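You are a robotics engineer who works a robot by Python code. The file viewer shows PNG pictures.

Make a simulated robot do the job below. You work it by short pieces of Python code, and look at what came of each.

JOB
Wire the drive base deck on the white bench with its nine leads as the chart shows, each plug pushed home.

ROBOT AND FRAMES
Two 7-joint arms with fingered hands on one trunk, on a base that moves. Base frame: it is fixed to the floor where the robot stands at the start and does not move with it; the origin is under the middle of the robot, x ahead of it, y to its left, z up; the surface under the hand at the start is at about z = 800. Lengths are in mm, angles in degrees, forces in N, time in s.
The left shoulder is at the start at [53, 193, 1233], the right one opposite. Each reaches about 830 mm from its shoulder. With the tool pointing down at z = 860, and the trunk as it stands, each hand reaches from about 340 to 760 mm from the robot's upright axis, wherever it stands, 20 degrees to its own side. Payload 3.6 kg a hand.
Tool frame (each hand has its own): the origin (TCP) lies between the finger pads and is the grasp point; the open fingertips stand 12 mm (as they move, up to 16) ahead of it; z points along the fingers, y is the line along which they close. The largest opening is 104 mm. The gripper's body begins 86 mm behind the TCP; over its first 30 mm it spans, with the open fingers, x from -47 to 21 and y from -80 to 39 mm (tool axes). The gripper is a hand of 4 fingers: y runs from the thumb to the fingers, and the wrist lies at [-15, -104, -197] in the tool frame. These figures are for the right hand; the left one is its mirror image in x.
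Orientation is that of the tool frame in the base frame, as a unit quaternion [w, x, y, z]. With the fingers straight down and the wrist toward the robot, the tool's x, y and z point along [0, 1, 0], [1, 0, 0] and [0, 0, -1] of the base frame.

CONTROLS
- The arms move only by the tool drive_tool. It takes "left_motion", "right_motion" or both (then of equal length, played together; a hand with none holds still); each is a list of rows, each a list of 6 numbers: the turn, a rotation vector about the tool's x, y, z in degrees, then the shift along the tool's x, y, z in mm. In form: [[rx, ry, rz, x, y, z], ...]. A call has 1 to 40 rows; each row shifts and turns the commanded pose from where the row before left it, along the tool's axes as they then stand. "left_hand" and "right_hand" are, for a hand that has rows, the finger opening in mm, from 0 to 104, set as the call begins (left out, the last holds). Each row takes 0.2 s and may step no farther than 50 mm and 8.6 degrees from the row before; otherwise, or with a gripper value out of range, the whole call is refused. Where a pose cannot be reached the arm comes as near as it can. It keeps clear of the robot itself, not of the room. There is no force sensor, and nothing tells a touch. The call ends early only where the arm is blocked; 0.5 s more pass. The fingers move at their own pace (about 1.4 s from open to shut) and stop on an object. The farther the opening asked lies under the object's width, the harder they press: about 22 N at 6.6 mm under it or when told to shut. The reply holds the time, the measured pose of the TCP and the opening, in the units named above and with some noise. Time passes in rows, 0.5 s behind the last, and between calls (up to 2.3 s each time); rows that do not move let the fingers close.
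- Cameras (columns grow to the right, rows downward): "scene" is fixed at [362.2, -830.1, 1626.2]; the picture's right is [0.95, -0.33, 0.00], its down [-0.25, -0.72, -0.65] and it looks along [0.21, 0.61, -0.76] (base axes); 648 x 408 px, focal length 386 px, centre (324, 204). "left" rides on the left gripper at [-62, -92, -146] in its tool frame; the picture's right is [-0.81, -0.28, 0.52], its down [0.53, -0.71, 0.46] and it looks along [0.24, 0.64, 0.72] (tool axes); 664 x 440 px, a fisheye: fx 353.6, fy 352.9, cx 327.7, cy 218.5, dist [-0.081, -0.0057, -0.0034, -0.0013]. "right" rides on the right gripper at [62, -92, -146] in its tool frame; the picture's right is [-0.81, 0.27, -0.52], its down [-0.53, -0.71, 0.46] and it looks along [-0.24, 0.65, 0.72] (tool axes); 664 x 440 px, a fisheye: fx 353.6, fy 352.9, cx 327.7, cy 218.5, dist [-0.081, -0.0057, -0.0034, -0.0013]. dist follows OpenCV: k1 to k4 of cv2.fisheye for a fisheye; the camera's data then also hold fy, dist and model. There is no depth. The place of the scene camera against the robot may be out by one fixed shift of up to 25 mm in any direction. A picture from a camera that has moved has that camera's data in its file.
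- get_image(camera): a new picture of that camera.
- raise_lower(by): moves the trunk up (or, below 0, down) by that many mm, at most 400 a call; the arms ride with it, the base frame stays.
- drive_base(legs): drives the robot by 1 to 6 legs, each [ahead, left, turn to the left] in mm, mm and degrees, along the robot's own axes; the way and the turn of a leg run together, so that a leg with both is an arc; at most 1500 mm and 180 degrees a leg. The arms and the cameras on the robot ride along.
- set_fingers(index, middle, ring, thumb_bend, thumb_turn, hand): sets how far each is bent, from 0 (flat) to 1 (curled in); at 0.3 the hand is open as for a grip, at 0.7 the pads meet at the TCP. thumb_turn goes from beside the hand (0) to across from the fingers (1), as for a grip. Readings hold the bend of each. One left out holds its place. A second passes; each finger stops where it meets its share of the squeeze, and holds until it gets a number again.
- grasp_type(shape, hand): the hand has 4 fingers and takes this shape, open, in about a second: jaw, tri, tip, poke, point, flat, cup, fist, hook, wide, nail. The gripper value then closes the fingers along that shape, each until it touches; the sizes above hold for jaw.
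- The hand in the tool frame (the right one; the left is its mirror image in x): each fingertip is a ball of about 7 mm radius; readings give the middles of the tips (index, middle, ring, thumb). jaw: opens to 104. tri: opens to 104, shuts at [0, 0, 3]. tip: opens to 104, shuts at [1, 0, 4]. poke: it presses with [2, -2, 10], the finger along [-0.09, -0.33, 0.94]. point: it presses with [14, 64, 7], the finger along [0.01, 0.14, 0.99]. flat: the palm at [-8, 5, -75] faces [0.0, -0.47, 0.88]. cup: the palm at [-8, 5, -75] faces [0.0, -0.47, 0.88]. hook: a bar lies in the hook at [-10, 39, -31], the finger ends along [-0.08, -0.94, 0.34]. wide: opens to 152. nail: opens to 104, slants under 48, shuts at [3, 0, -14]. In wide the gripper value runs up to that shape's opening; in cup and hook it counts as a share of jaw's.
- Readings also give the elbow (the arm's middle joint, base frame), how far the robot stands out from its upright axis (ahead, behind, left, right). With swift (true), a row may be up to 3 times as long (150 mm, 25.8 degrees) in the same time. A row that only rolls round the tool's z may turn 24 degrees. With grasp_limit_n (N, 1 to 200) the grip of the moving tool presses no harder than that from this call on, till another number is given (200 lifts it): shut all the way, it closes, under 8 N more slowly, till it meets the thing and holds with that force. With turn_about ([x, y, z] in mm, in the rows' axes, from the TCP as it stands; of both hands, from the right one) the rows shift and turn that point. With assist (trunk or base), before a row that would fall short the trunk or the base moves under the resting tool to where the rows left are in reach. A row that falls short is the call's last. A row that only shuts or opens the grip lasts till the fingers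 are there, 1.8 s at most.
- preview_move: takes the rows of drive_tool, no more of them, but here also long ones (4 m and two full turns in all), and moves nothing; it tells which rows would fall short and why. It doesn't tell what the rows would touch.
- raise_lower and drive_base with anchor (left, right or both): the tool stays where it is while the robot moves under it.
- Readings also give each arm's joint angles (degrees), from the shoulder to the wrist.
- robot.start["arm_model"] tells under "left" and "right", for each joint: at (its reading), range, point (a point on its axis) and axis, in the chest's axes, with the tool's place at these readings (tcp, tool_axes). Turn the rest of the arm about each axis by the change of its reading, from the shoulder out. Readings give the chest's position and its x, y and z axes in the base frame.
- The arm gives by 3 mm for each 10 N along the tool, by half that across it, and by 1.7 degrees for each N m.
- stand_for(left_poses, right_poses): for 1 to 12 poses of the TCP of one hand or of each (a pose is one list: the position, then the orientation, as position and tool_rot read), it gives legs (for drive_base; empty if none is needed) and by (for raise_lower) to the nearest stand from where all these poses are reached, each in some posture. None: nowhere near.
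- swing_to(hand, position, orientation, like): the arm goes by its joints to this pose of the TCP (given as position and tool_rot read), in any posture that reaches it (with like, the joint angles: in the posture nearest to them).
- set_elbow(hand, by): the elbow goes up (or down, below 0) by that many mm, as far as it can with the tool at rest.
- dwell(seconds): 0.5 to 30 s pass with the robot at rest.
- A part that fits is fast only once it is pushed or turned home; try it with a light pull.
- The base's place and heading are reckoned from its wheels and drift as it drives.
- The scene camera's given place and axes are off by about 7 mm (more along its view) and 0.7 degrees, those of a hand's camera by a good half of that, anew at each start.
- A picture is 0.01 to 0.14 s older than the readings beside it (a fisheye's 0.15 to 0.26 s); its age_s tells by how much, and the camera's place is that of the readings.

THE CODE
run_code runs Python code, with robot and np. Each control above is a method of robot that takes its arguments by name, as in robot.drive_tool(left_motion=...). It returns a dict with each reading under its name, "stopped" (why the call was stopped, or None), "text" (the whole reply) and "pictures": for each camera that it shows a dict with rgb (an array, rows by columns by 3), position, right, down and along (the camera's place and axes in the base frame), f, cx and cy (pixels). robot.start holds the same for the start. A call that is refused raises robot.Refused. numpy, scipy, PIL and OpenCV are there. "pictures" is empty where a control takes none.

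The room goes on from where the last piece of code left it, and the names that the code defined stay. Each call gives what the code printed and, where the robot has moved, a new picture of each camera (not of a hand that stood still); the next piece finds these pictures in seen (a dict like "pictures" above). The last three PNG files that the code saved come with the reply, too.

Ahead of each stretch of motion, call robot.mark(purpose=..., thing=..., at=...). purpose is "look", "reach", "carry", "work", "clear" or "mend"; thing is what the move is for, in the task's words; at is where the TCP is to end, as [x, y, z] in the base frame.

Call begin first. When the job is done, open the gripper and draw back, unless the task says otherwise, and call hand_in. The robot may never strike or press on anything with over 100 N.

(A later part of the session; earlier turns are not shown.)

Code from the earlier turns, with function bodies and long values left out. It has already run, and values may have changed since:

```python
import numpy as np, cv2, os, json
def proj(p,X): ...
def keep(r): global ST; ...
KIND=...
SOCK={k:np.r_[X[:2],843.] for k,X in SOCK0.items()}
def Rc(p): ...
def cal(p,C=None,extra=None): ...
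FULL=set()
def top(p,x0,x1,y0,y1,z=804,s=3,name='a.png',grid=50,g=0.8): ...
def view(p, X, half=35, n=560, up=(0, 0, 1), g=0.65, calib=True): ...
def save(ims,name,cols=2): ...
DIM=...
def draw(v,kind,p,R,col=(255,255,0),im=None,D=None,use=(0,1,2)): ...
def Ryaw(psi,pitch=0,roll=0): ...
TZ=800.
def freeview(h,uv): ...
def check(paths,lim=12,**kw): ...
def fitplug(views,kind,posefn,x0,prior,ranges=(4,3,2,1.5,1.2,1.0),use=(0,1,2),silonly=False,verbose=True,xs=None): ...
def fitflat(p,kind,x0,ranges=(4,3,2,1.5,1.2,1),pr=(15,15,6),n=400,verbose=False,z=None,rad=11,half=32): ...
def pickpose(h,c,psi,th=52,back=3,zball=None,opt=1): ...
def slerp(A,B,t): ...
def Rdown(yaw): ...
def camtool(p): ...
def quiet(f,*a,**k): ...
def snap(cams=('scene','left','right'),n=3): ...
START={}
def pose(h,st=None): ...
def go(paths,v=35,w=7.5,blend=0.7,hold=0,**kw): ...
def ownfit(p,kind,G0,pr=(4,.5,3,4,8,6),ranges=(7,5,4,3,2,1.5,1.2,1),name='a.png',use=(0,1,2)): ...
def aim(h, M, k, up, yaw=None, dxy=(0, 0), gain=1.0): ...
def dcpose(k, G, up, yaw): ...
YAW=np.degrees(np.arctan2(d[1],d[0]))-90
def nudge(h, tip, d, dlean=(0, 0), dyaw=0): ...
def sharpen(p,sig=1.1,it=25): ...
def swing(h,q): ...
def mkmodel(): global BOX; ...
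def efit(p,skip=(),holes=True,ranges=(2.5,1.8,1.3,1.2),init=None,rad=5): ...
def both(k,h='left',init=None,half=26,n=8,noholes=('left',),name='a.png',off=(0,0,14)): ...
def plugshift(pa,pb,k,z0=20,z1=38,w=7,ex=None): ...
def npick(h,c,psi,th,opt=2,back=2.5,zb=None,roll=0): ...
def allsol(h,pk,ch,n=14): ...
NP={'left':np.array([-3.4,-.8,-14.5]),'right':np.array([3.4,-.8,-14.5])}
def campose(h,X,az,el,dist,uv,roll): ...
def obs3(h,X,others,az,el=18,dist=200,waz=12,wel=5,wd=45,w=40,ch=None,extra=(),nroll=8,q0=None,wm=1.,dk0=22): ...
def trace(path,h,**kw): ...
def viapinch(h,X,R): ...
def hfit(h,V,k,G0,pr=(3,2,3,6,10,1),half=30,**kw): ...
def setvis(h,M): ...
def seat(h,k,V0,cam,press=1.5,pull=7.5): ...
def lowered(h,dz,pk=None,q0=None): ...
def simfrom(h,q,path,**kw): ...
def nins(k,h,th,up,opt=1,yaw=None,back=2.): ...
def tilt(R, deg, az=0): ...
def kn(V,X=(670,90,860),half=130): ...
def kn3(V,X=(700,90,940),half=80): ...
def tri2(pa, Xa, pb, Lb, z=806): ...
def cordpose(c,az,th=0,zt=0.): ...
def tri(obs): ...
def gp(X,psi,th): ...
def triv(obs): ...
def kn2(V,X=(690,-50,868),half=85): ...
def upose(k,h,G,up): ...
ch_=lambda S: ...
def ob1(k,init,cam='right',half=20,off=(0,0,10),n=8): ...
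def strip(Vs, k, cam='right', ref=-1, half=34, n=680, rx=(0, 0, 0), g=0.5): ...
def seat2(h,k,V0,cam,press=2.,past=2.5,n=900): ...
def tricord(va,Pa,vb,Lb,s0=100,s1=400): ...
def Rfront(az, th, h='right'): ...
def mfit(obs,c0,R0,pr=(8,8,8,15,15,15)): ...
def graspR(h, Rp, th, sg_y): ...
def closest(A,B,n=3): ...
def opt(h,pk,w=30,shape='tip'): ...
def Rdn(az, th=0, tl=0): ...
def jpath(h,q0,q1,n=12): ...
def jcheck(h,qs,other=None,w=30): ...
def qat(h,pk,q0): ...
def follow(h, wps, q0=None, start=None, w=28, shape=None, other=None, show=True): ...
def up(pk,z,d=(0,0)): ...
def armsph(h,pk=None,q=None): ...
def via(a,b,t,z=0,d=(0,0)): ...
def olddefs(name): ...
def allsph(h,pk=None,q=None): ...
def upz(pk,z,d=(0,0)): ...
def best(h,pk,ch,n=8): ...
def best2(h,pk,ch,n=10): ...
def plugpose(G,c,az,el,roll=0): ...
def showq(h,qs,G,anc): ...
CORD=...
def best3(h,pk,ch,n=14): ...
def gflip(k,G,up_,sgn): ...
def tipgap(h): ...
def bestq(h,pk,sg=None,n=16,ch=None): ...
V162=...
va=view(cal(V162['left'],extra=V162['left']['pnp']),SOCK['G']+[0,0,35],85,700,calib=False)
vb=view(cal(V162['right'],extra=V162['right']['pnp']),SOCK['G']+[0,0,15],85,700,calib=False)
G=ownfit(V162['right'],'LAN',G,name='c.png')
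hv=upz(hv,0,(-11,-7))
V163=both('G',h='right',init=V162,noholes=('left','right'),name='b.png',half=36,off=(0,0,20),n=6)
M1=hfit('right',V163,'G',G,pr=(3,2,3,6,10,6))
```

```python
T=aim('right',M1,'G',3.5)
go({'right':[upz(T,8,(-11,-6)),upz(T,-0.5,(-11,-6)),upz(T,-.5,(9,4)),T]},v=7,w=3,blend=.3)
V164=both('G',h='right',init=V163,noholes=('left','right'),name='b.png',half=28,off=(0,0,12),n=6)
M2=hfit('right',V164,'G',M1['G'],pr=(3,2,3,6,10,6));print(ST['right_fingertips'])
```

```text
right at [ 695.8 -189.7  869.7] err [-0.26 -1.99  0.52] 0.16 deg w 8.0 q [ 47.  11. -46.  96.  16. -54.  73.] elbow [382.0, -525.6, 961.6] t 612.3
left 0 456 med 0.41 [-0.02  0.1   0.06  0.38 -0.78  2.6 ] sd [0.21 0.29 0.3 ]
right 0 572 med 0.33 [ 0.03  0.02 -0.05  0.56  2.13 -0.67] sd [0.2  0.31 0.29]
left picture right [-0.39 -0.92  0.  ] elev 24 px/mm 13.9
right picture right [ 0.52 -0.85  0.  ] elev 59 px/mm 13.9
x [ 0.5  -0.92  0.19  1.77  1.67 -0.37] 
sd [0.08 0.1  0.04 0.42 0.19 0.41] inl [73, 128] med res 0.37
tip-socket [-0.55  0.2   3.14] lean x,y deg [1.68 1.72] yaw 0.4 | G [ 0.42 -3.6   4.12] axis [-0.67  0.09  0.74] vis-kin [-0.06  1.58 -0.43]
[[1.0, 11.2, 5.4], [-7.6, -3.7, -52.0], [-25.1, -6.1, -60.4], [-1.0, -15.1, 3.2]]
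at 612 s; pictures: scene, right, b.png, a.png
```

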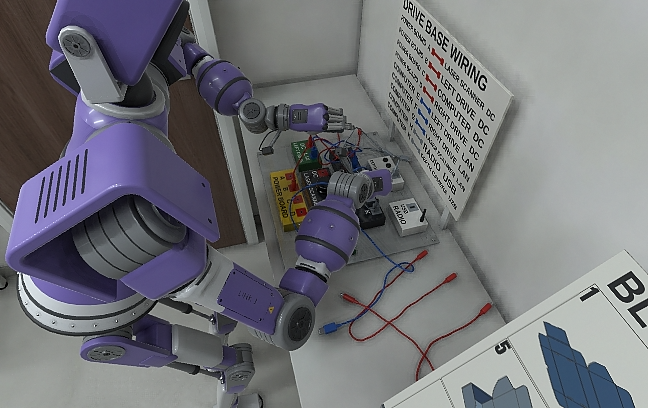

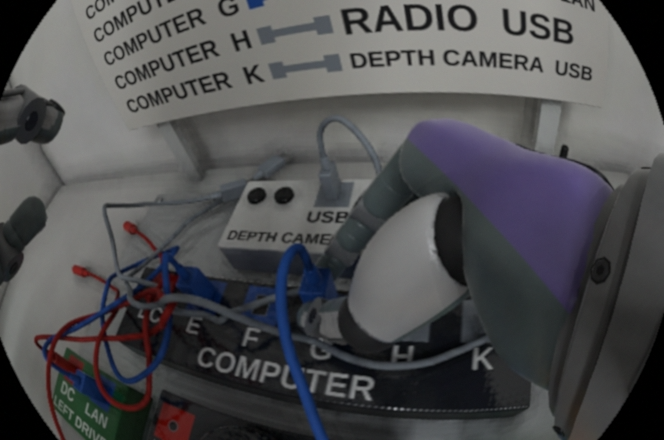

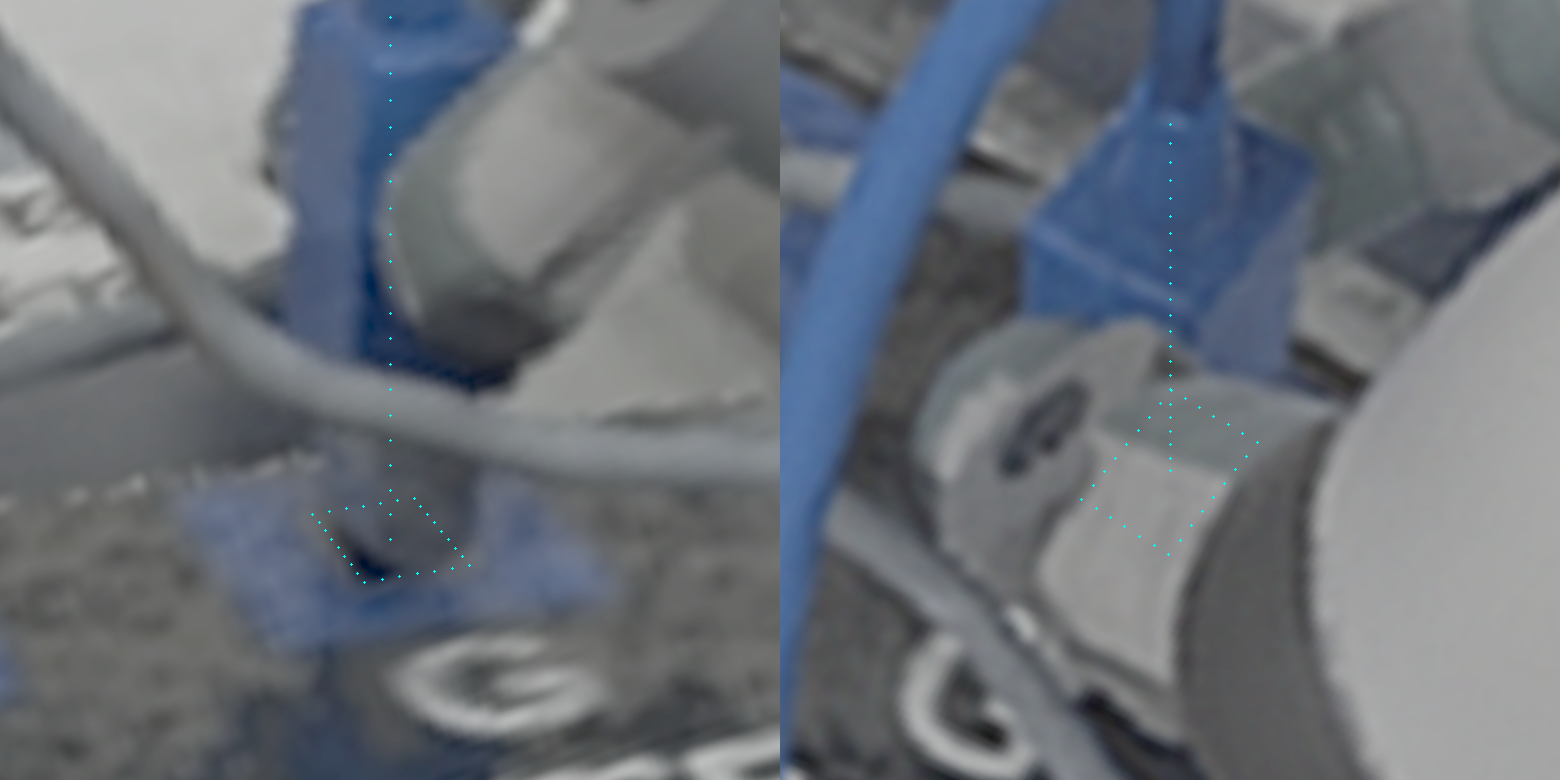

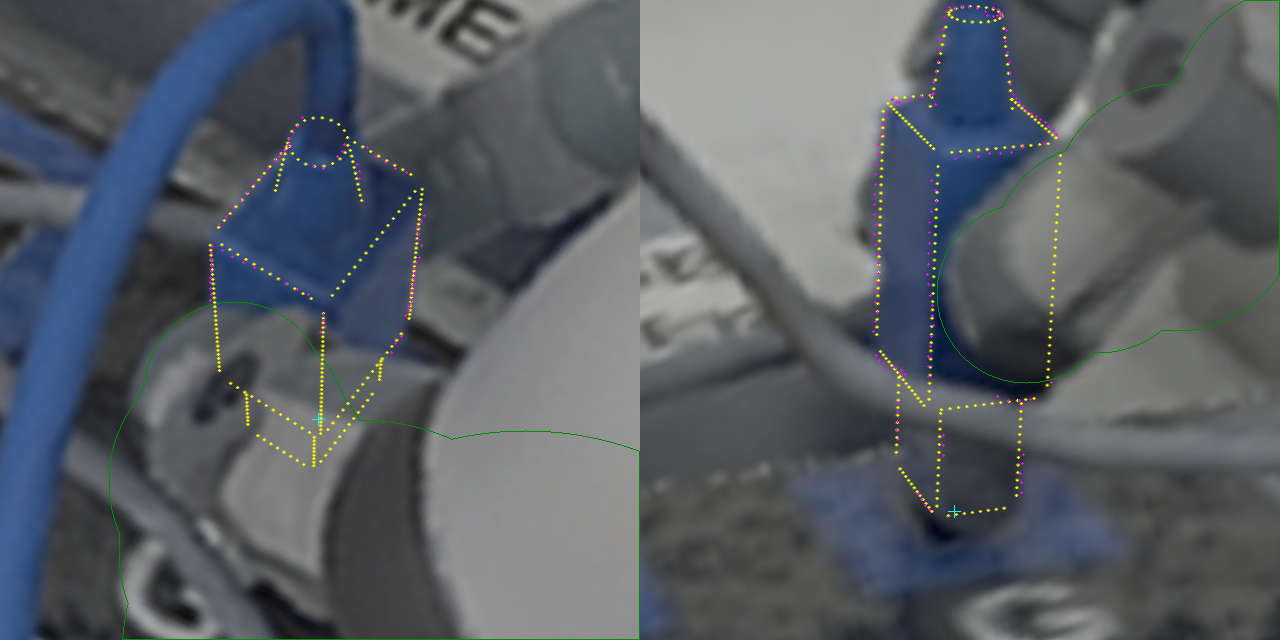

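```python
robot.mark(purpose='work',thing='push blue plug home in socket G',at=[696,-189,853])
setvis('right',M2);T=nudge('right',M2['tip'],[0.5,-0.1,-1.5],(-1.5,-1.0),-0.3);z0=ST['right_position'][2]
go({'right':[T,upz(T,-7)]},v=2.5,w=2)
Va=snap(('left',),5);print('went down',z0-ST['right_position'][2]);save(strip([V164,Va],'G','left',ref=0,n=900),'a.png',2);print(ST['right_fingertips'])
```

```text
right at [ 697.5 -188.6  861.1] err [ 0.58 -0.84  0.33] 0.30 deg w 7.0 q [ 48.  10. -46.  94.  17. -54.  73.] elbow [384.5, -524.4, 958.2] t 613.8
went down 8.600000000000023
0 0 1.0 | -1 0 0.94 | [[1.0, 11.2, 5.4], [-8.9, -4.5, -48.1], [-24.8, -7.4, -57.1], [0.1, -15.7, 4.1]]
at 614 s; pictures: scene, right, a.png
```

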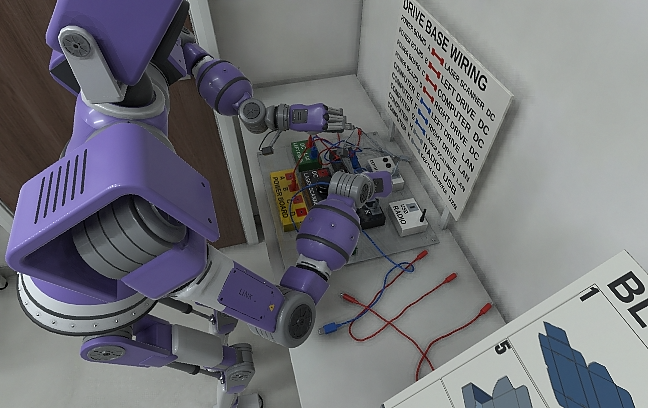

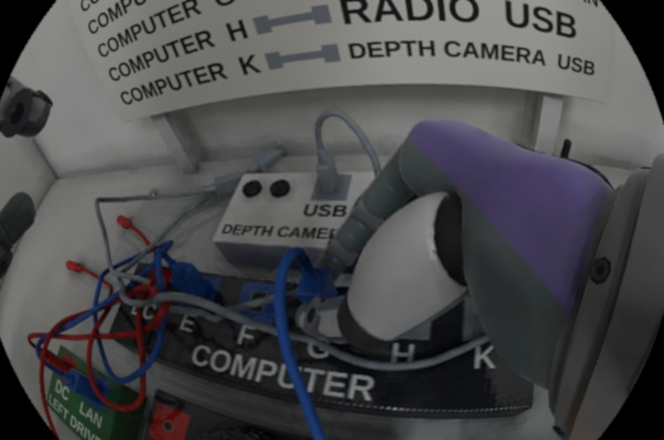

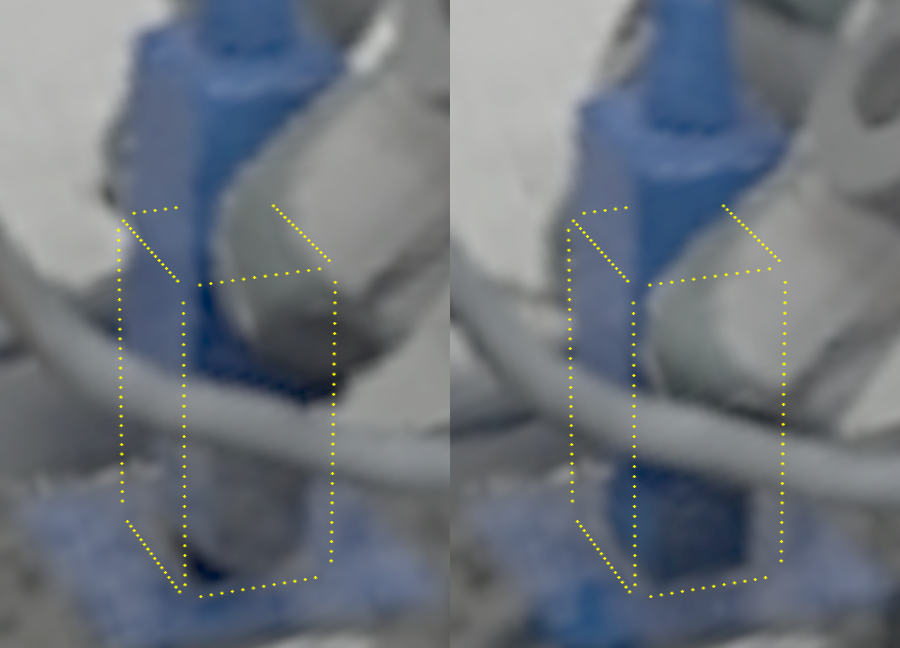

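```python
keep(robot.drive_tool(right_motion=[[0]*6],right_hand=3));print(tipgap('right'),ST['right_fingertips'])
P_,R_=pose('right');go({'right':[(P_+[0,0,-12.5],R_)]},v=3)
Vb=snap(('left',),5);save(strip([V164,Va,Vb],'G','left',ref=0,n=900),'a.png',3);print(ST['right_fingertips'])
save([view(Vb['left'],SOCK['K']+[0,20,25],60,600)['rgb']],'b.png',1)
```

```text
24.3 [[0.6, 9.3, 4.6], [-8.5, -4.4, -52.2], [-24.5, -6.5, -59.7], [-0.4, -14.9, 3.1]]
right at [ 697.8 -188.8  851.7] err [ 0.88 -1.04  3.43] 0.71 deg w 3.6 q [ 47.  10. -46.  93.  16. -52.  72.] elbow [379.7, -522.1, 953.9] t 616.4
0 0 1.0 | -1 0 0.94 | -4 -3 0.92 | [[0.6, 9.3, 4.6], [-9.8, -1.9, -57.9], [-25.6, -3.9, -65.5], [0.6, -15.1, 3.5]]
at 616 s; pictures: scene, right, a.png, b.png
```

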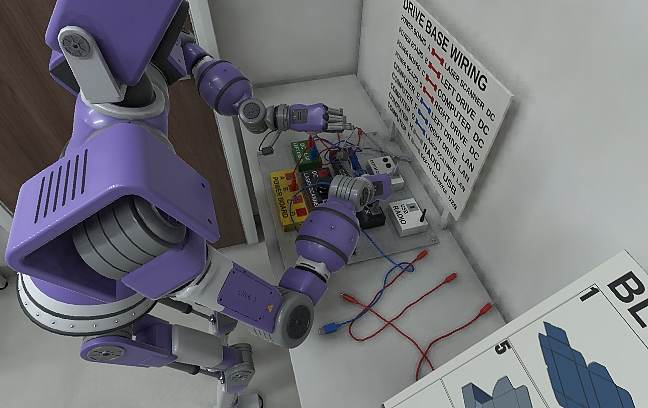

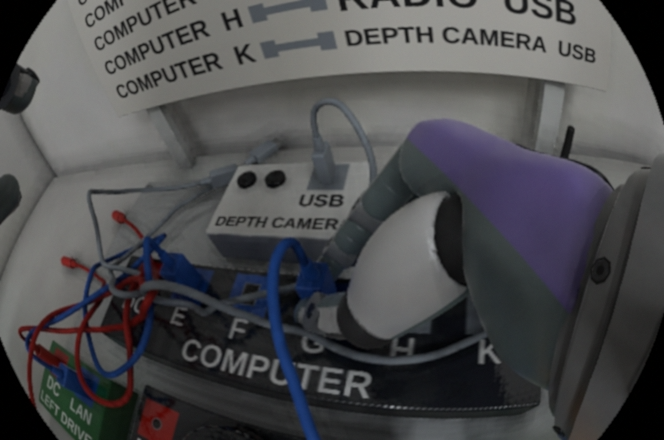

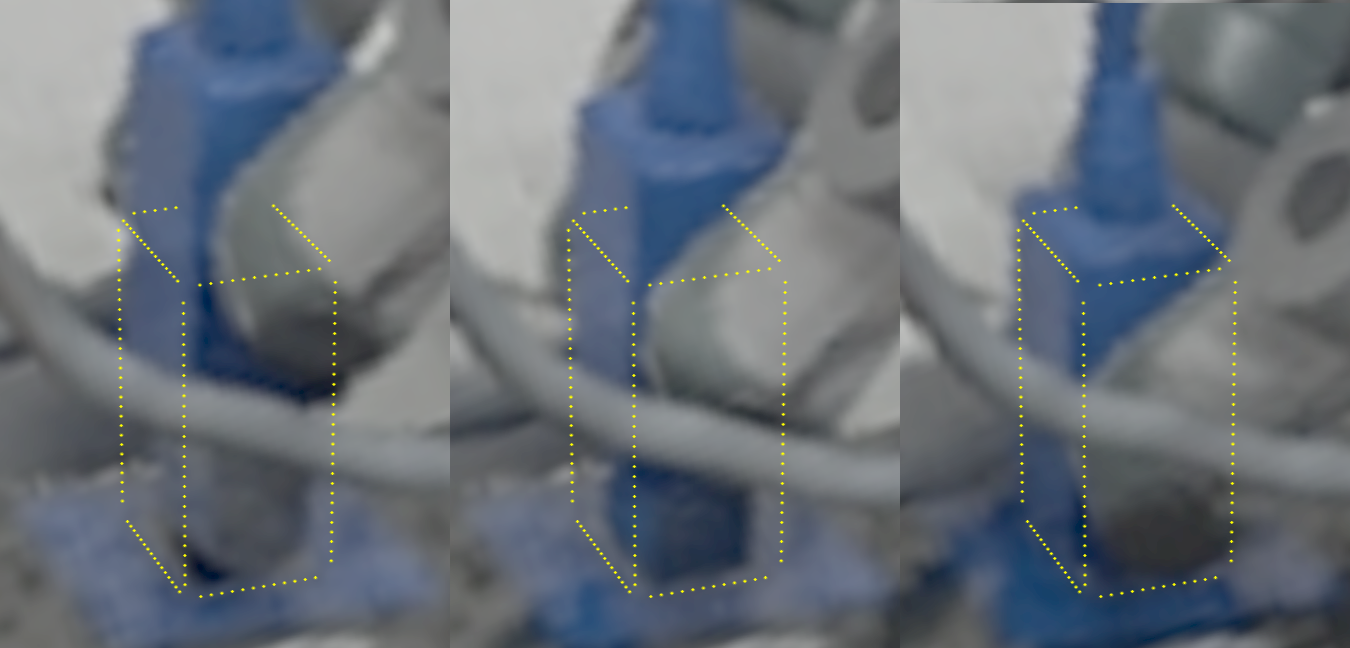

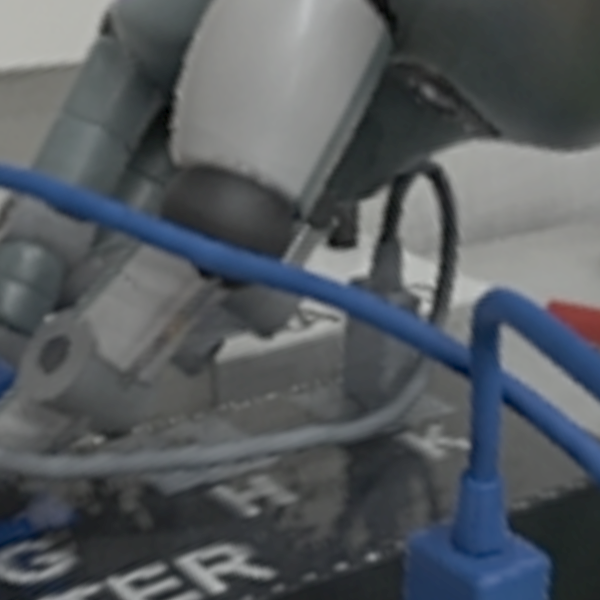

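```python
Vd,Ve=seat2('right','G',V164,'left',press=3.5,past=4.5)
```

```text
right at [ 698.4 -188.   850.5] err [ 1.48 -0.24  5.73] 0.84 deg w 1.4 q [ 47.  10. -46.  92.  16. -51.  72.] elbow [381.2, -521.2, 952.6] t 617.9
right at [ 697.3 -190.4  853.8] err [ 0.38 -2.64 -1.2 ] 0.28 deg w 0.1 q [ 47.  10. -46.  93.  16. -53.  72.] elbow [383.9, -520.9, 957.1] t 619.3
0 0 1.0 | -4 1 0.91 | 3 4 0.9 |
at 619 s; pictures: scene, right, a.png
```

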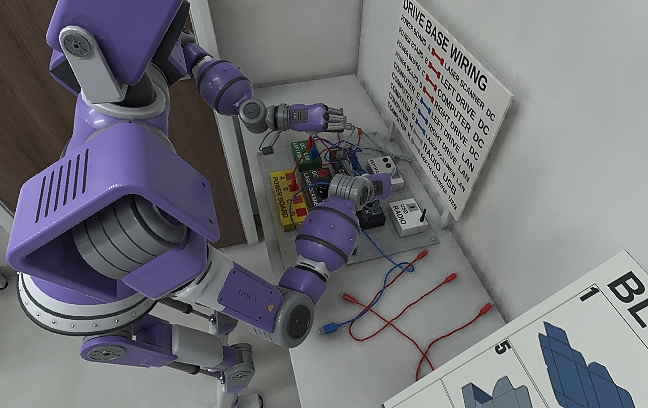

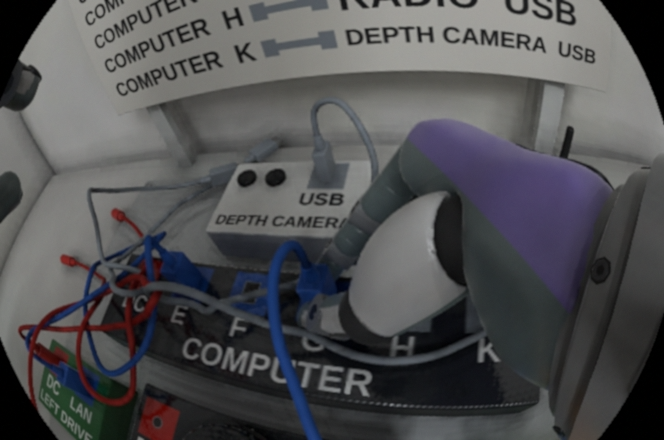

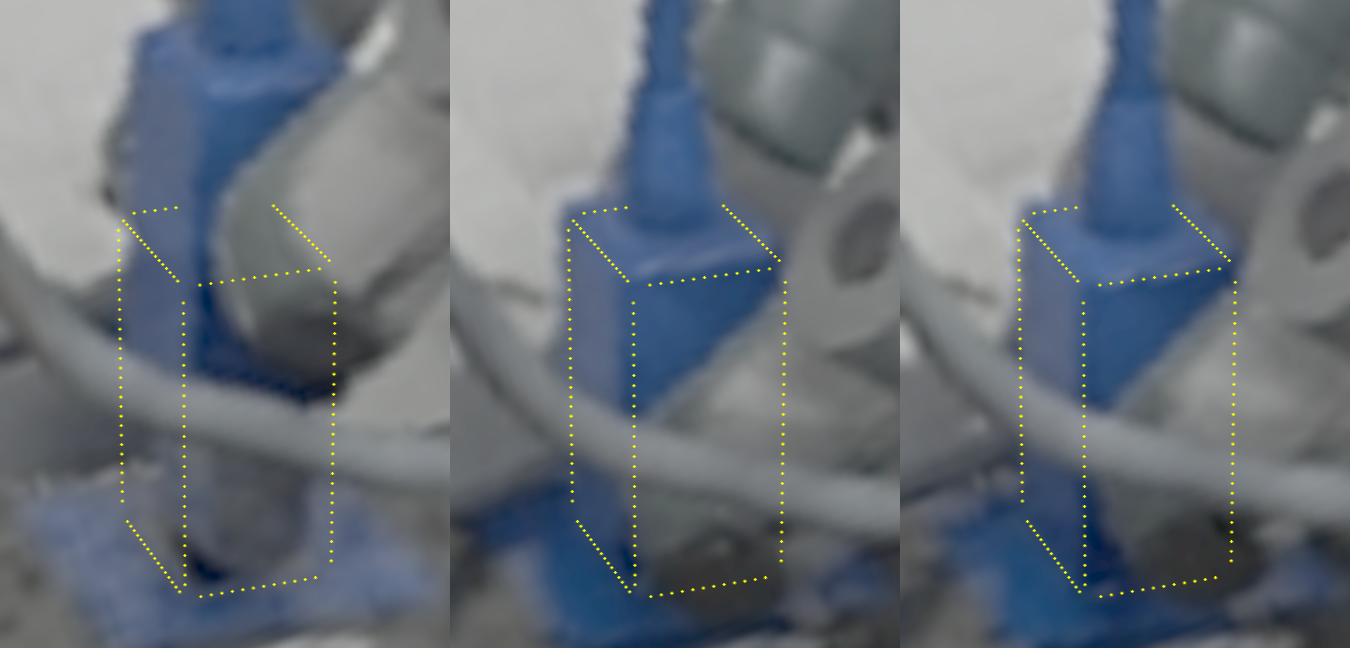

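```python
FULL.add('G');mkmodel()
START.pop('right',None);PR,RR=pose('right')
robot.mark(purpose='clear',thing='blue plug in socket G',at=(PR+[-20,-90,130]).round().tolist())
keep(robot.drive_tool(right_motion=[[0]*6]*2,right_hand=25));START.pop('right',None);print(tipgap('right'))
go({'right':[(PR+[0,-6,22],RR),(PR+[4,-35,70],RR)]},v=16)
V165=snap(n=6);save(strip([V164,Ve,V165],'G','left',ref=0,n=800),'b.png',3)
print(NP)
```

```text
39.5
right at [ 699.5 -225.4  922.1] err [-1.8  0.  -1.7] 0.48 deg w 24.3 q [ 51.  16. -42. 104.  23. -64.  73.] elbow [400.8, -553.7, 973.3] t 622.2
0 0 1.0 | 3 4 0.9 | 0 2 0.92 | def nins(k,h,th,up,opt=1,yaw=None,back=2.):
    s=(1 if h=='right' else -1)*(1 if opt==1 else -1);R=Rins(YAW if yaw is None else yaw,th,s);D=DIM[KIND[k]]
    return SOCK[k]+[0,0,D['L']/2+back+up]-R@NP[h],R

{'left': array([ -3.4,  -0.8, -14.5]), 'right': array([  3.4,  -0.8, -14.5])}
at 622 s; pictures: scene, right, b.png
```

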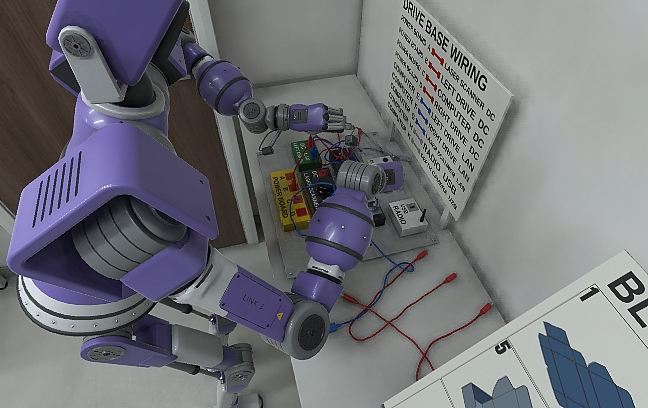

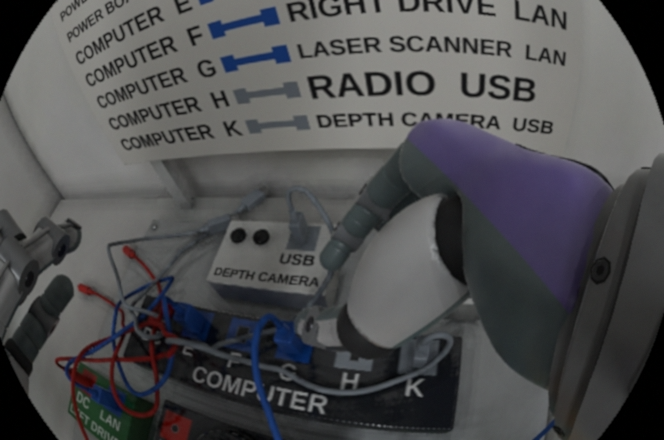

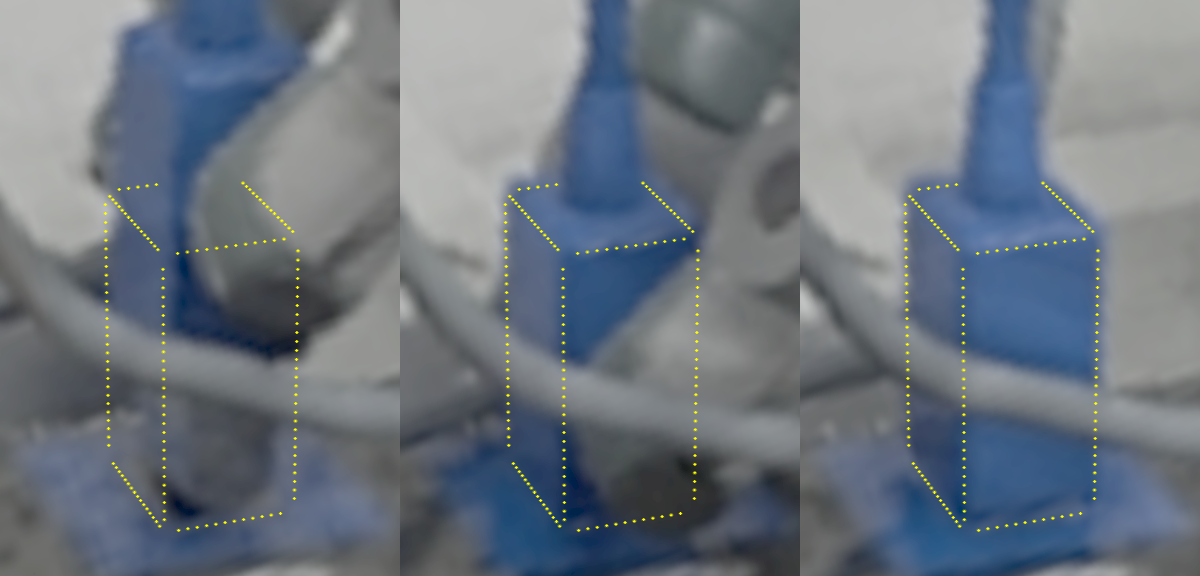

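```python
def seatz(p,k,half=26,n=520,col=True):
    kind=KIND[k];D=DIM[kind];q=cal(sharpen(p,1.0,12) if p['cam']=='right' else p,extra=p['pnp']);v=view(q,SOCK[k]+[0,0,15],half,n,calib=False)
    pf=lambda x,i:(SOCK[k]+[x[0],x[1],x[2]+D['L']/2],Rdown(YAW),None)
    x=quiet(fitplug,[v],kind,pf,np.zeros(3),(.3,.3,3),ranges=(3,2,1.5,1.2,1))
    return x,v,pf
for c in ('left','right'): efit(V165[c],(),False,init=V164[c]['pnp'])
```

```text
left 0 513 med 0.38 [ 0.04  0.05  0.15  0.01 -1.02  2.91] sd [0.22 0.28 0.28]
right 0 546 med 0.28 [ 0.15  0.08 -0.01  1.43  3.24 -2.6 ] sd [0.35 0.45 0.35]
at 622 s; pictures: none, as the robot has not moved
```

```python
def seatz(p,k,half=26,n=400,z0=0.):
    kind=KIND[k];D=DIM[kind];q=cal(sharpen(p,1.0,12) if p['cam']=='right' else p,extra=p['pnp']);v=view(q,SOCK[k]+[0,0,15],half,n,calib=False)
    pf=lambda x,i:(SOCK[k]+[x[0],x[1],x[2]+D['L']/2],Rdown(YAW),None)
    x=fitplug([v],kind,pf,np.array([0,0,z0]),(.15,.15,3),ranges=(3,2,1.5,1.2,1),verbose=False);c,R,_=pf(x,0)
    return x,draw(v,kind,c,R)
def seats(V,ks=None,name='a.png'):
    ims=[]
    for c in ('left','right'):
        if c not in V: continue
        for k in (ks or sorted(FULL)):
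            uv=proj(cal(V[c]),SOCK[k]+[0,0,15]);d=SOCK[k]-V[c]['position']
            if 25<uv[0]<640 and 25<uv[1]<415 and freeview(c,uv)>10 and d@V[c]['along']>0:
                x,im=seatz(V[c],k);im=im.copy();cv2.putText(im,'%s %s %.1f'%(k,c,x[2]),(5,20),0,.6,(255,255,0),2);ims.append(im);print(k,c,x.round(2),'dist %d el %d'%(np.linalg.norm(d),-np.degrees(np.arcsin(d[2]/np.linalg.norm(d)))))
    save(ims,name,5)
seats(V165)
```

```text
DEP left [0.02 0.08 1.4 ] dist 339 el 19
E left [-0.03 -0.21  1.52] dist 248 el 27
G left [-0.09 -0.14  1.39] dist 258 el 26
K left [-0.21 -0.22  1.  ] dist 295 el 22
E right [ 0.04 -0.06  0.83] dist 307 el 51
at 622 s; pictures: a.png
```

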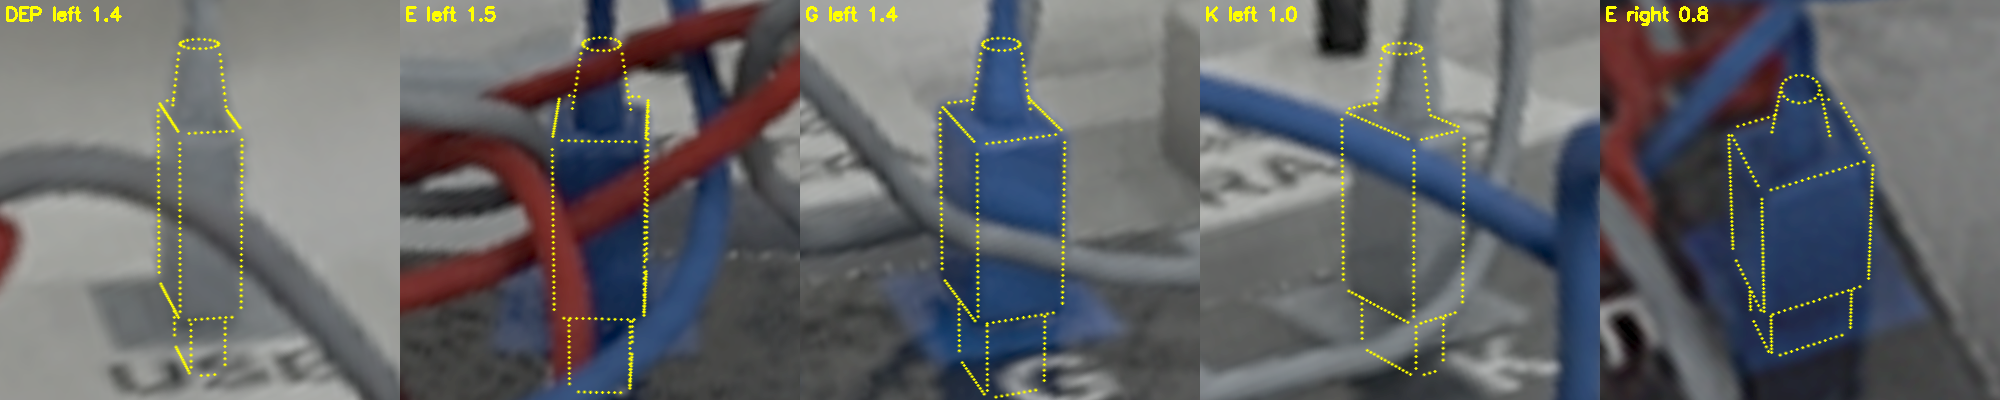

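```python
cR=np.array([541.5,-466,807.2]);pk2=pickpose('right',cR,130,4,back=0,opt=2,zball=TZ+7.0);hvp=upz(pk2,38)
qh=qat('right',hvp,[8,28,0,130,40,-72,-15]);qs=jpath('right',ST['right_joint angles'],qh);jcheck('right',qs)
ap=[via(pose('right'),hvp,.45,45,(15,-20)),hvp];q,*_=follow('right',ap);print(check({'right':ap}))
pl2=pickpose('right',(668,-490,807),22,12,back=0,opt=2,zball=TZ+9)
follow('right',[pk2,upz(pk2,25),via(pk2,pl2,.5,38,(-5,12)),upz(pl2,18),pl2],qh,hvp,w=12)
im=top(V165['scene'],420,850,-700,-330,z=806,s=2.5,name='a.png')
```

```text
q [ 14.  30.  -3. 128.  46. -78. -16.] err 0.0 elbow [ 219. -643.  957.]
tcp [[700, -225, 923], [678, -264, 903], [654, -305, 885], [628, -346, 870], [600, -388, 859], [571, -428, 852], [542, -466, 850]]
{'left': 643, 'door': 615, 'back': 145, 'chart': 103, 'poster': 80, 'bench': 36, 'deck': -3} other 98
n 12 err 0.1 margin 16 {'poster': 4, 'bench': 36, 'deck': 28} body 171 other 999 q [ 38  67 -46 128  49 -46  17] elbow [ 288. -766. 1098.]
right max err 0.0 q end [ 38.  67. -46. 128.  49. -46.  17.] elbow [ 288. -766. 1098.] wrist [ 480. -555. 1046.]
  clear {'left': 626, 'door': 605, 'back': 137, 'chart': 95, 'poster': 4, 'bench': 36, 'deck': 27} q6 max 65 worst elbow y -776
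rows 12 between arms 98
NOT OK: every row is in reach
False
n 19 err 0.2 margin 7 {'bench': 0} body 1 other 999 q [ 29 -16   0 103 -45 -82  64] elbow [ 296. -400.  934.]
at 622 s; pictures: scene, a.png
```

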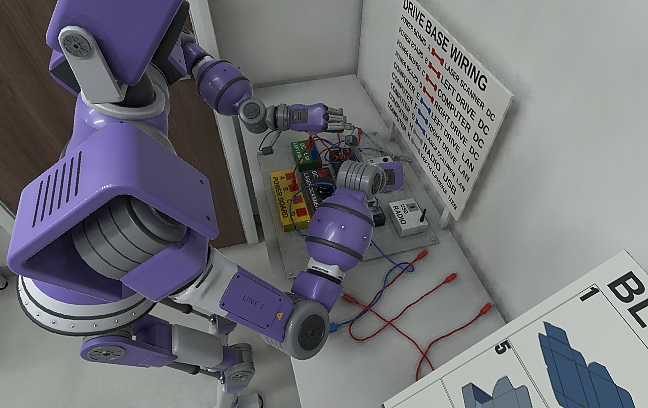

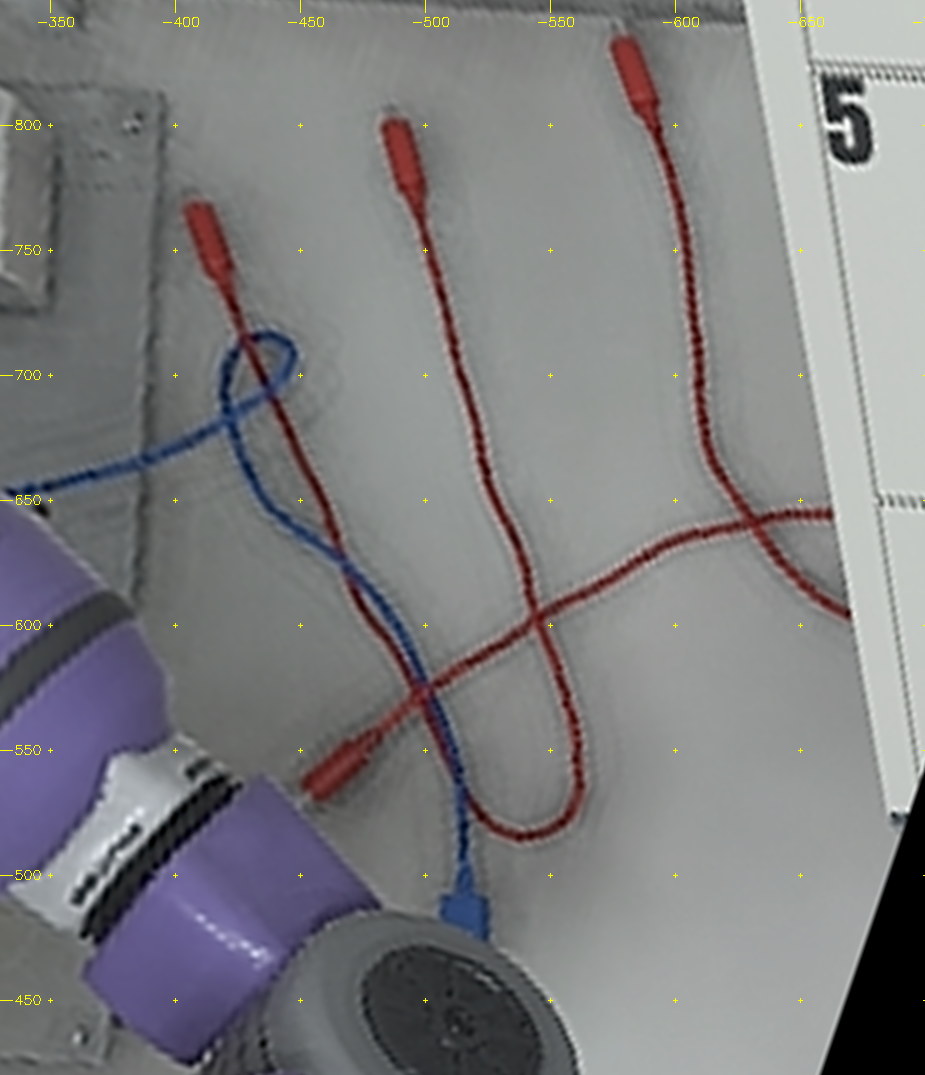

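```python
mid=(np.array([625,-400,930.]),slerp(pose('right')[1],hvp[1],.4))
qm,*_=follow('right',[mid]);qs=jpath('right',qm,qh);jcheck('right',qs)
robot.mark(purpose='reach',thing='red lead, end lying over the blue lead (untangling)',at=pk2[0].round().tolist())
go({'right':[mid]},right_hand=21);swing('right',qh)
V166=snap(n=5);x,im,P_=fitflat(V166['right'],'DC',(541.5,-466,130),n=500,rad=4);print(x,freeview('right',proj(cal(V166['right']),P_)));save([im],'a.png',1)
```

```text
n 8 err 0.1 margin 21 {'poster': 17, 'deck': 25} body 171 other 999 q [ 45  51 -35 123  52 -58  47] elbow [ 333. -720. 1046.]
tcp [[625, -400, 930], [614, -402, 920], [604, -407, 908], [592, -417, 896], [578, -430, 882], [562, -447, 866], [542, -466, 850]]
{'left': 796, 'door': 727, 'back': 199, 'chart': 163, 'poster': 36, 'bench': 36, 'deck': 62} other 244
right at [ 624.  -399.1  930.1] err [-1.   0.9  0.1] 0.46 deg w 20.3 q [ 45.  51. -36. 123.  51. -58.  48.] elbow [336.2, -717.1, 1045.4] t 624.1
stopped None q [ 14.  32.  -4. 128.  46. -77. -14.] pos [542.1, -464.8, 851.9] elbow [218.1, -649.7, 962.4] t 625.9
[ 542.01 -466.52  131.88] -7.29615443125266
at 626 s; pictures: scene, right, a.png
```

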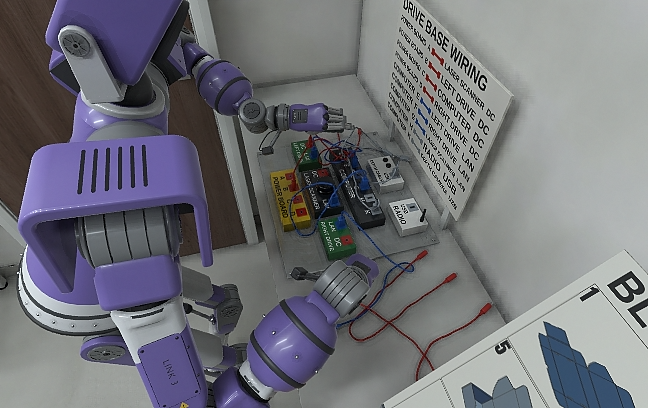

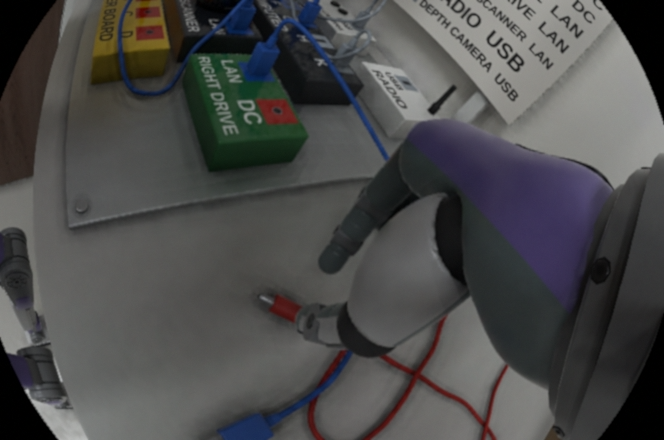

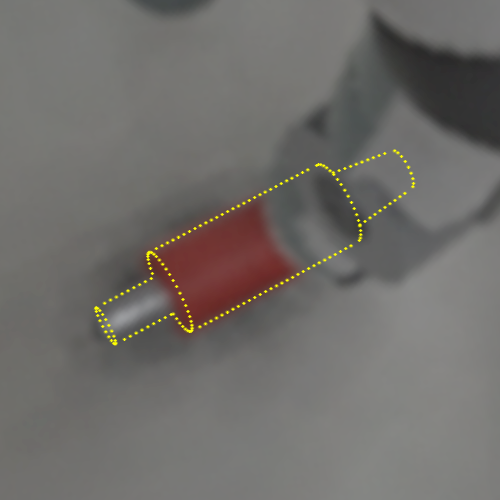

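```python
START['right']=camtool(V166['right'])
pk2=pickpose('right',(542,-466.5,807),131.5,4,back=0,opt=2,zball=TZ+7.0)
go({'right':[upz(pk2,8),pk2]},v=14)
keep(robot.drive_tool(right_motion=[[0]*6]*2,right_hand=0,grasp_limit_n=10));print('gap',tipgap('right'))
pl2=pickpose('right',(672,-490,807),22,12,back=0,opt=2,zball=TZ+8.5)
car2=[upz(pk2,25,(8,0)),via(pk2,pl2,.5,38,(0,14)),upz(pl2,20),pl2]
if check({'right':car2[:3]}) and 19.5<tipgap('right')<28:
    robot.mark(purpose='carry',thing='end of red lead, off the blue lead',at=pl2[0].round().tolist())
    go({'right':car2},v=18);print(tipgap('right'))
    robot.mark(purpose='clear',thing='end of red lead',at=upz(pl2,70)[0].round().tolist())
    keep(robot.drive_tool(right_motion=[[0]*6]*2,right_hand=24,grasp_limit_n=200))
    go({'right':[upz(pl2,25),upz(pl2,75,(25,10))]},v=25)
    V167=snap(n=5);im=top(V167['right'],560,850,-600,-330,z=806,s=3.5,name='a.png')
```

```text
right at [ 542.1 -465.9  813.2] err [-0.06  0.78  1.26] 0.31 deg w 20.7 q [ 12.  31.  -6. 122.  47. -71. -20.] elbow [214.7, -647.6, 963.4] t 627.1
gap 23.4
right max err 0.0 q end [ 30. -14.  -2. 105. -44. -87.  64.] elbow [ 305. -409.  934.] wrist [ 581. -414. 1023.]
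  clear {'left': 729, 'door': 586, 'back': 179, 'chart': 150, 'poster': 78, 'bench': 2, 'deck': 78} q6 max 87 worst elbow y -771
rows 18 between arms 205
right at [ 672.1 -489.2  813.3] err [ 0.77  1.07 -0.07] 0.13 deg w 6.3 q [ 34.   8. -22. 102. -25. -98.  87.] elbow [324.6, -523.9, 928.6] t 632.4
21.1
right at [ 697.5 -479.9  886.5] err [ 1.17  0.37 -1.87] 0.19 deg w 22.1 q [  44.    7.  -22.  105.  -24. -108.   81.] elbow [369.9, -514.6, 948.8] t 635.8
at 636 s; pictures: scene, right, a.png
```

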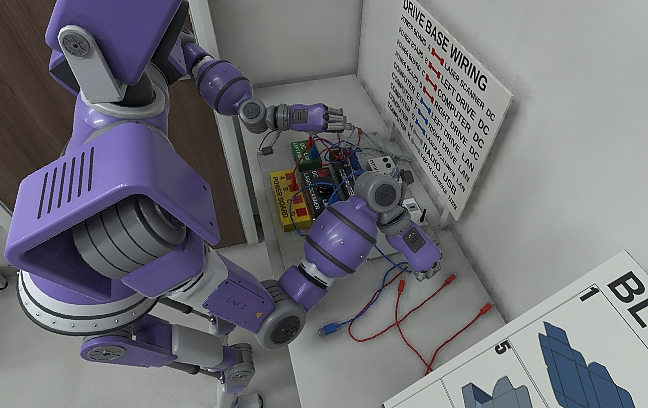

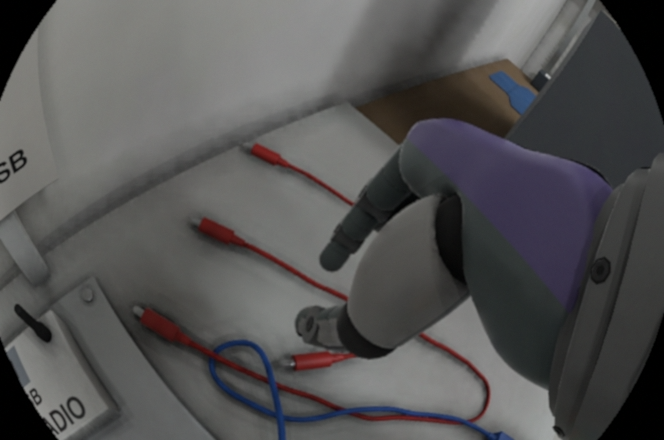

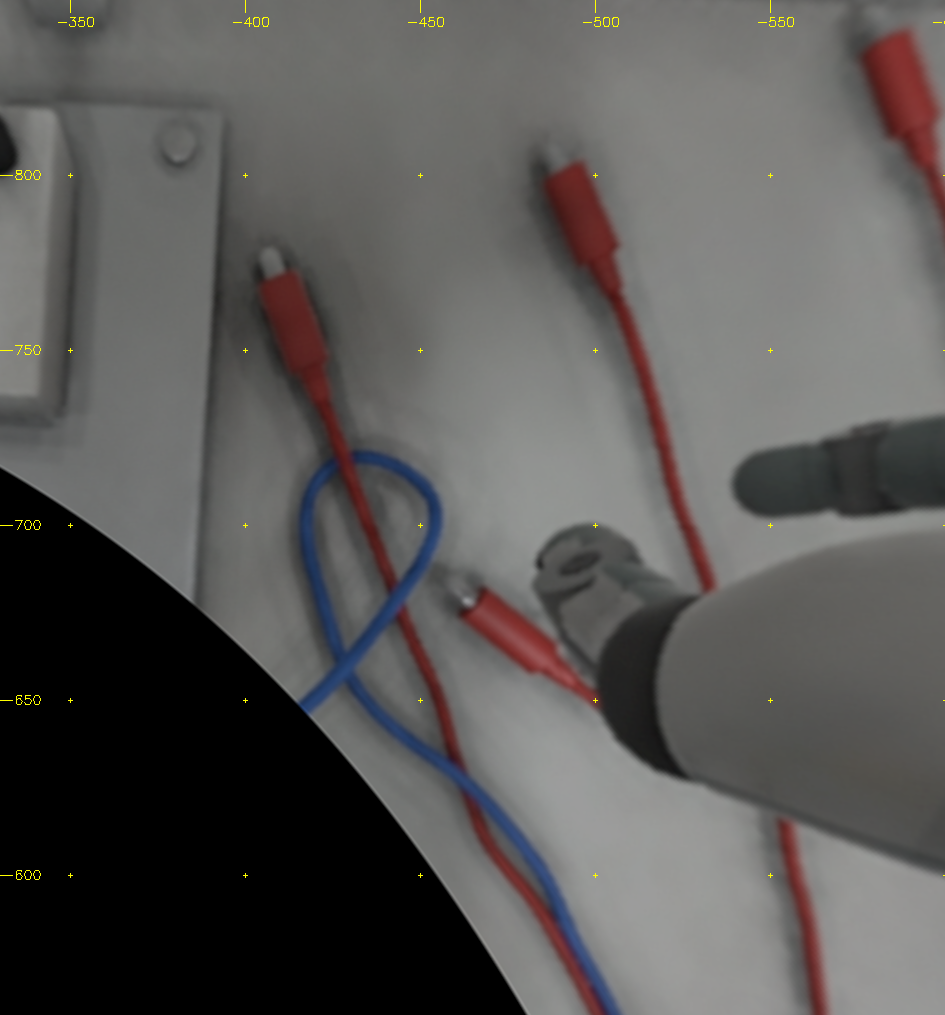

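```python
x,im,P_=fitflat(V167['right'],'DC',(758,-413,19),n=400,rad=4);print(x);xR=x;save([im],'a.png',1)
TH=33;cR=np.array([x[0],x[1],807.2]);pk=pickpose('right',cR,x[2],TH,back=1.5,opt=2,zball=TZ+7.0)
q,*_=follow('right',[upz(pk,35),pk],w=19)
Gn=(pk[1].T@(cR-pk[0]),pk[1].T@Ryaw(x[2]))
for yaw in (80,110):
    hv=dcpose('RDDC',Gn,14,yaw);print(yaw,hv[0],hv[1][:,2])
    car=[upz(pk,45,(5,-3)),plugpose(Gn,(720,-420,900),85,-20),plugpose(Gn,(640,-375,915),150,-60),upz(hv,22,(10,-5)),hv,upz(hv,-25)]
    qi,*_=follow('right',car,q,pk,w=10)
hv=dcpose('RDDC',Gn,14,100);oI=allsph('right',hv,qi)
CORD=np.r_[CORD[:8],[[587,-292,885,18],[597,-215,888,18],[694,-184,890,20],[540,-220,880,25]]]
res=[obs3('left',SOCK['RDDC'],[oI,CORD],az,el=24,dist=210,waz=10,wel=5) for az in (-52,)]
```

```text
[ 757.53 -413.5    20.74]
n 6 err 0.0 margin 8 {'bench': -2, 'deck': 22} body 85 other 999 q [ 39   1 -26  88 -33 -77 107] elbow [ 345. -483.  937.]
80 [ 580.18 -334.27  878.33] [ 0.83 -0.15 -0.54]
n 29 err 0.1 margin 10 {'poster': 0, 'bench': 2, 'deck': 3} body 86 other 999 q [ 35  42 -66 127 -22 -46 -10] elbow [ 297. -677.  989.]
110 [ 580.37 -336.43  878.33] [ 0.79  0.29 -0.54]
n 32 err 0.1 margin 13 {'poster': -2, 'bench': 2, 'deck': 3} body 86 other 999 q [ 52  56 -75 121  29 -13 -53] elbow [ 336. -730. 1062.]
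J 0.4 az/el/d -52 24 219 uv [567. 103.] tcp [ 639. -211.  953.] cam [ 460. -177.  928.] q [  50.   57.  -74.  129.  125.   43. -123.] elbow [ 332.  143. 1060.] env 80 deck 42 other 34 body 176 turn 6
J 3.8 az/el/d -56 27 250 uv [494.  78.] tcp [ 425. -325.  912.] cam [ 460. -149.  951.] q [  50.   59.  -91.  129.    6.   -1. -155.] elbow [ 320.  150. 1064.] env 39 deck 29 other 38 body 143 turn 151
J 0.9 az/el/d -51 25 220 uv [534. 255.] tcp [ 605. -287.  954.] cam [ 459. -179.  931.] q [  55.   56.  -74.  125.  111.   16. -105.] elbow [ 349.  139. 1065.] env 87 deck 39 other 34 body 200 turn 31
at 636 s; pictures: a.png
```

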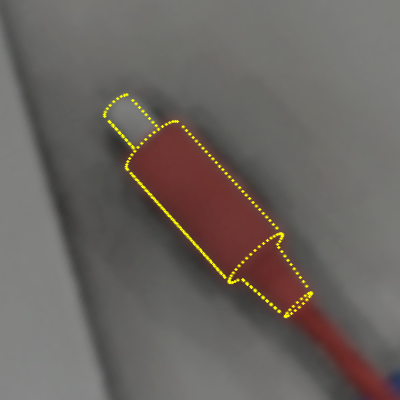

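```python
OL_=res[0];START['right']=camtool(V167['right'])
pk=pickpose('right',cR+[.3,-.9,0],xR[2],TH,back=1.5,opt=2,zball=TZ+7.0)
robot.mark(purpose='reach',thing='red DC lead, plug for RIGHT DRIVE DC',at=pk[0].round().tolist())
go({'right':[upz(pk,35),upz(pk,8),pk]},v=16,right_hand=18.5)
V168=snap(('right',),3)
keep(robot.drive_tool(right_motion=[[0]*6]*2,right_hand=4));print('gap',tipgap('right'),ST['right_fingertips'])
robot.mark(purpose='carry',thing='red DC lead plug to RIGHT DRIVE DC',at=hv[0].round().tolist())
go({'right':[upz(pk,25,(4,-3))]},v=10);print('gap',tipgap('right'),ST['right_fingertips'])
V169=snap(('right',),5);G=ownfit(V169['right'],'DC',Gn,name='a.png',pr=(4,.5,3,4,8,.1))
save([view(V168['right'],cR,35,500)['rgb']],'b.png',1)
```

```text
right at [ 755.3 -414.6  812.5] err [0.65 1.01 1.12] 0.17 deg w 19.5 q [ 44.  10. -38.  88. -23. -82. 117.] elbow [370.7, -527.2, 952.5] t 638.2
gap 18.6 [[1.1, 9.4, 2.9], [-8.6, -2.5, -53.7], [-24.9, -7.1, -60.8], [0.2, -9.2, 2.0]]
right at [ 757.8 -416.8  836.7] err [-0.85  1.81  0.32] 0.17 deg w 4.5 q [ 47.  13. -40.  92. -20. -87. 117.] elbow [381.2, -536.7, 960.4] t 641.4
gap 12.9 [[1.1, 7.0, 2.6], [-9.0, -4.3, -48.1], [-24.9, -7.1, -55.3], [0.0, -5.8, 1.9]]
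x [-0.   -0.    0.03 -0.06 -0.12 -0.  ] 
sd [4.   0.49 2.46 3.95 7.88 0.1 ] inl [0] med res 0.01
G [0.6  0.   5.34] axis [0.84 0.   0.54] y [ 0. -1.  0.]
at 641 s; pictures: scene, right, a.png, b.png
```

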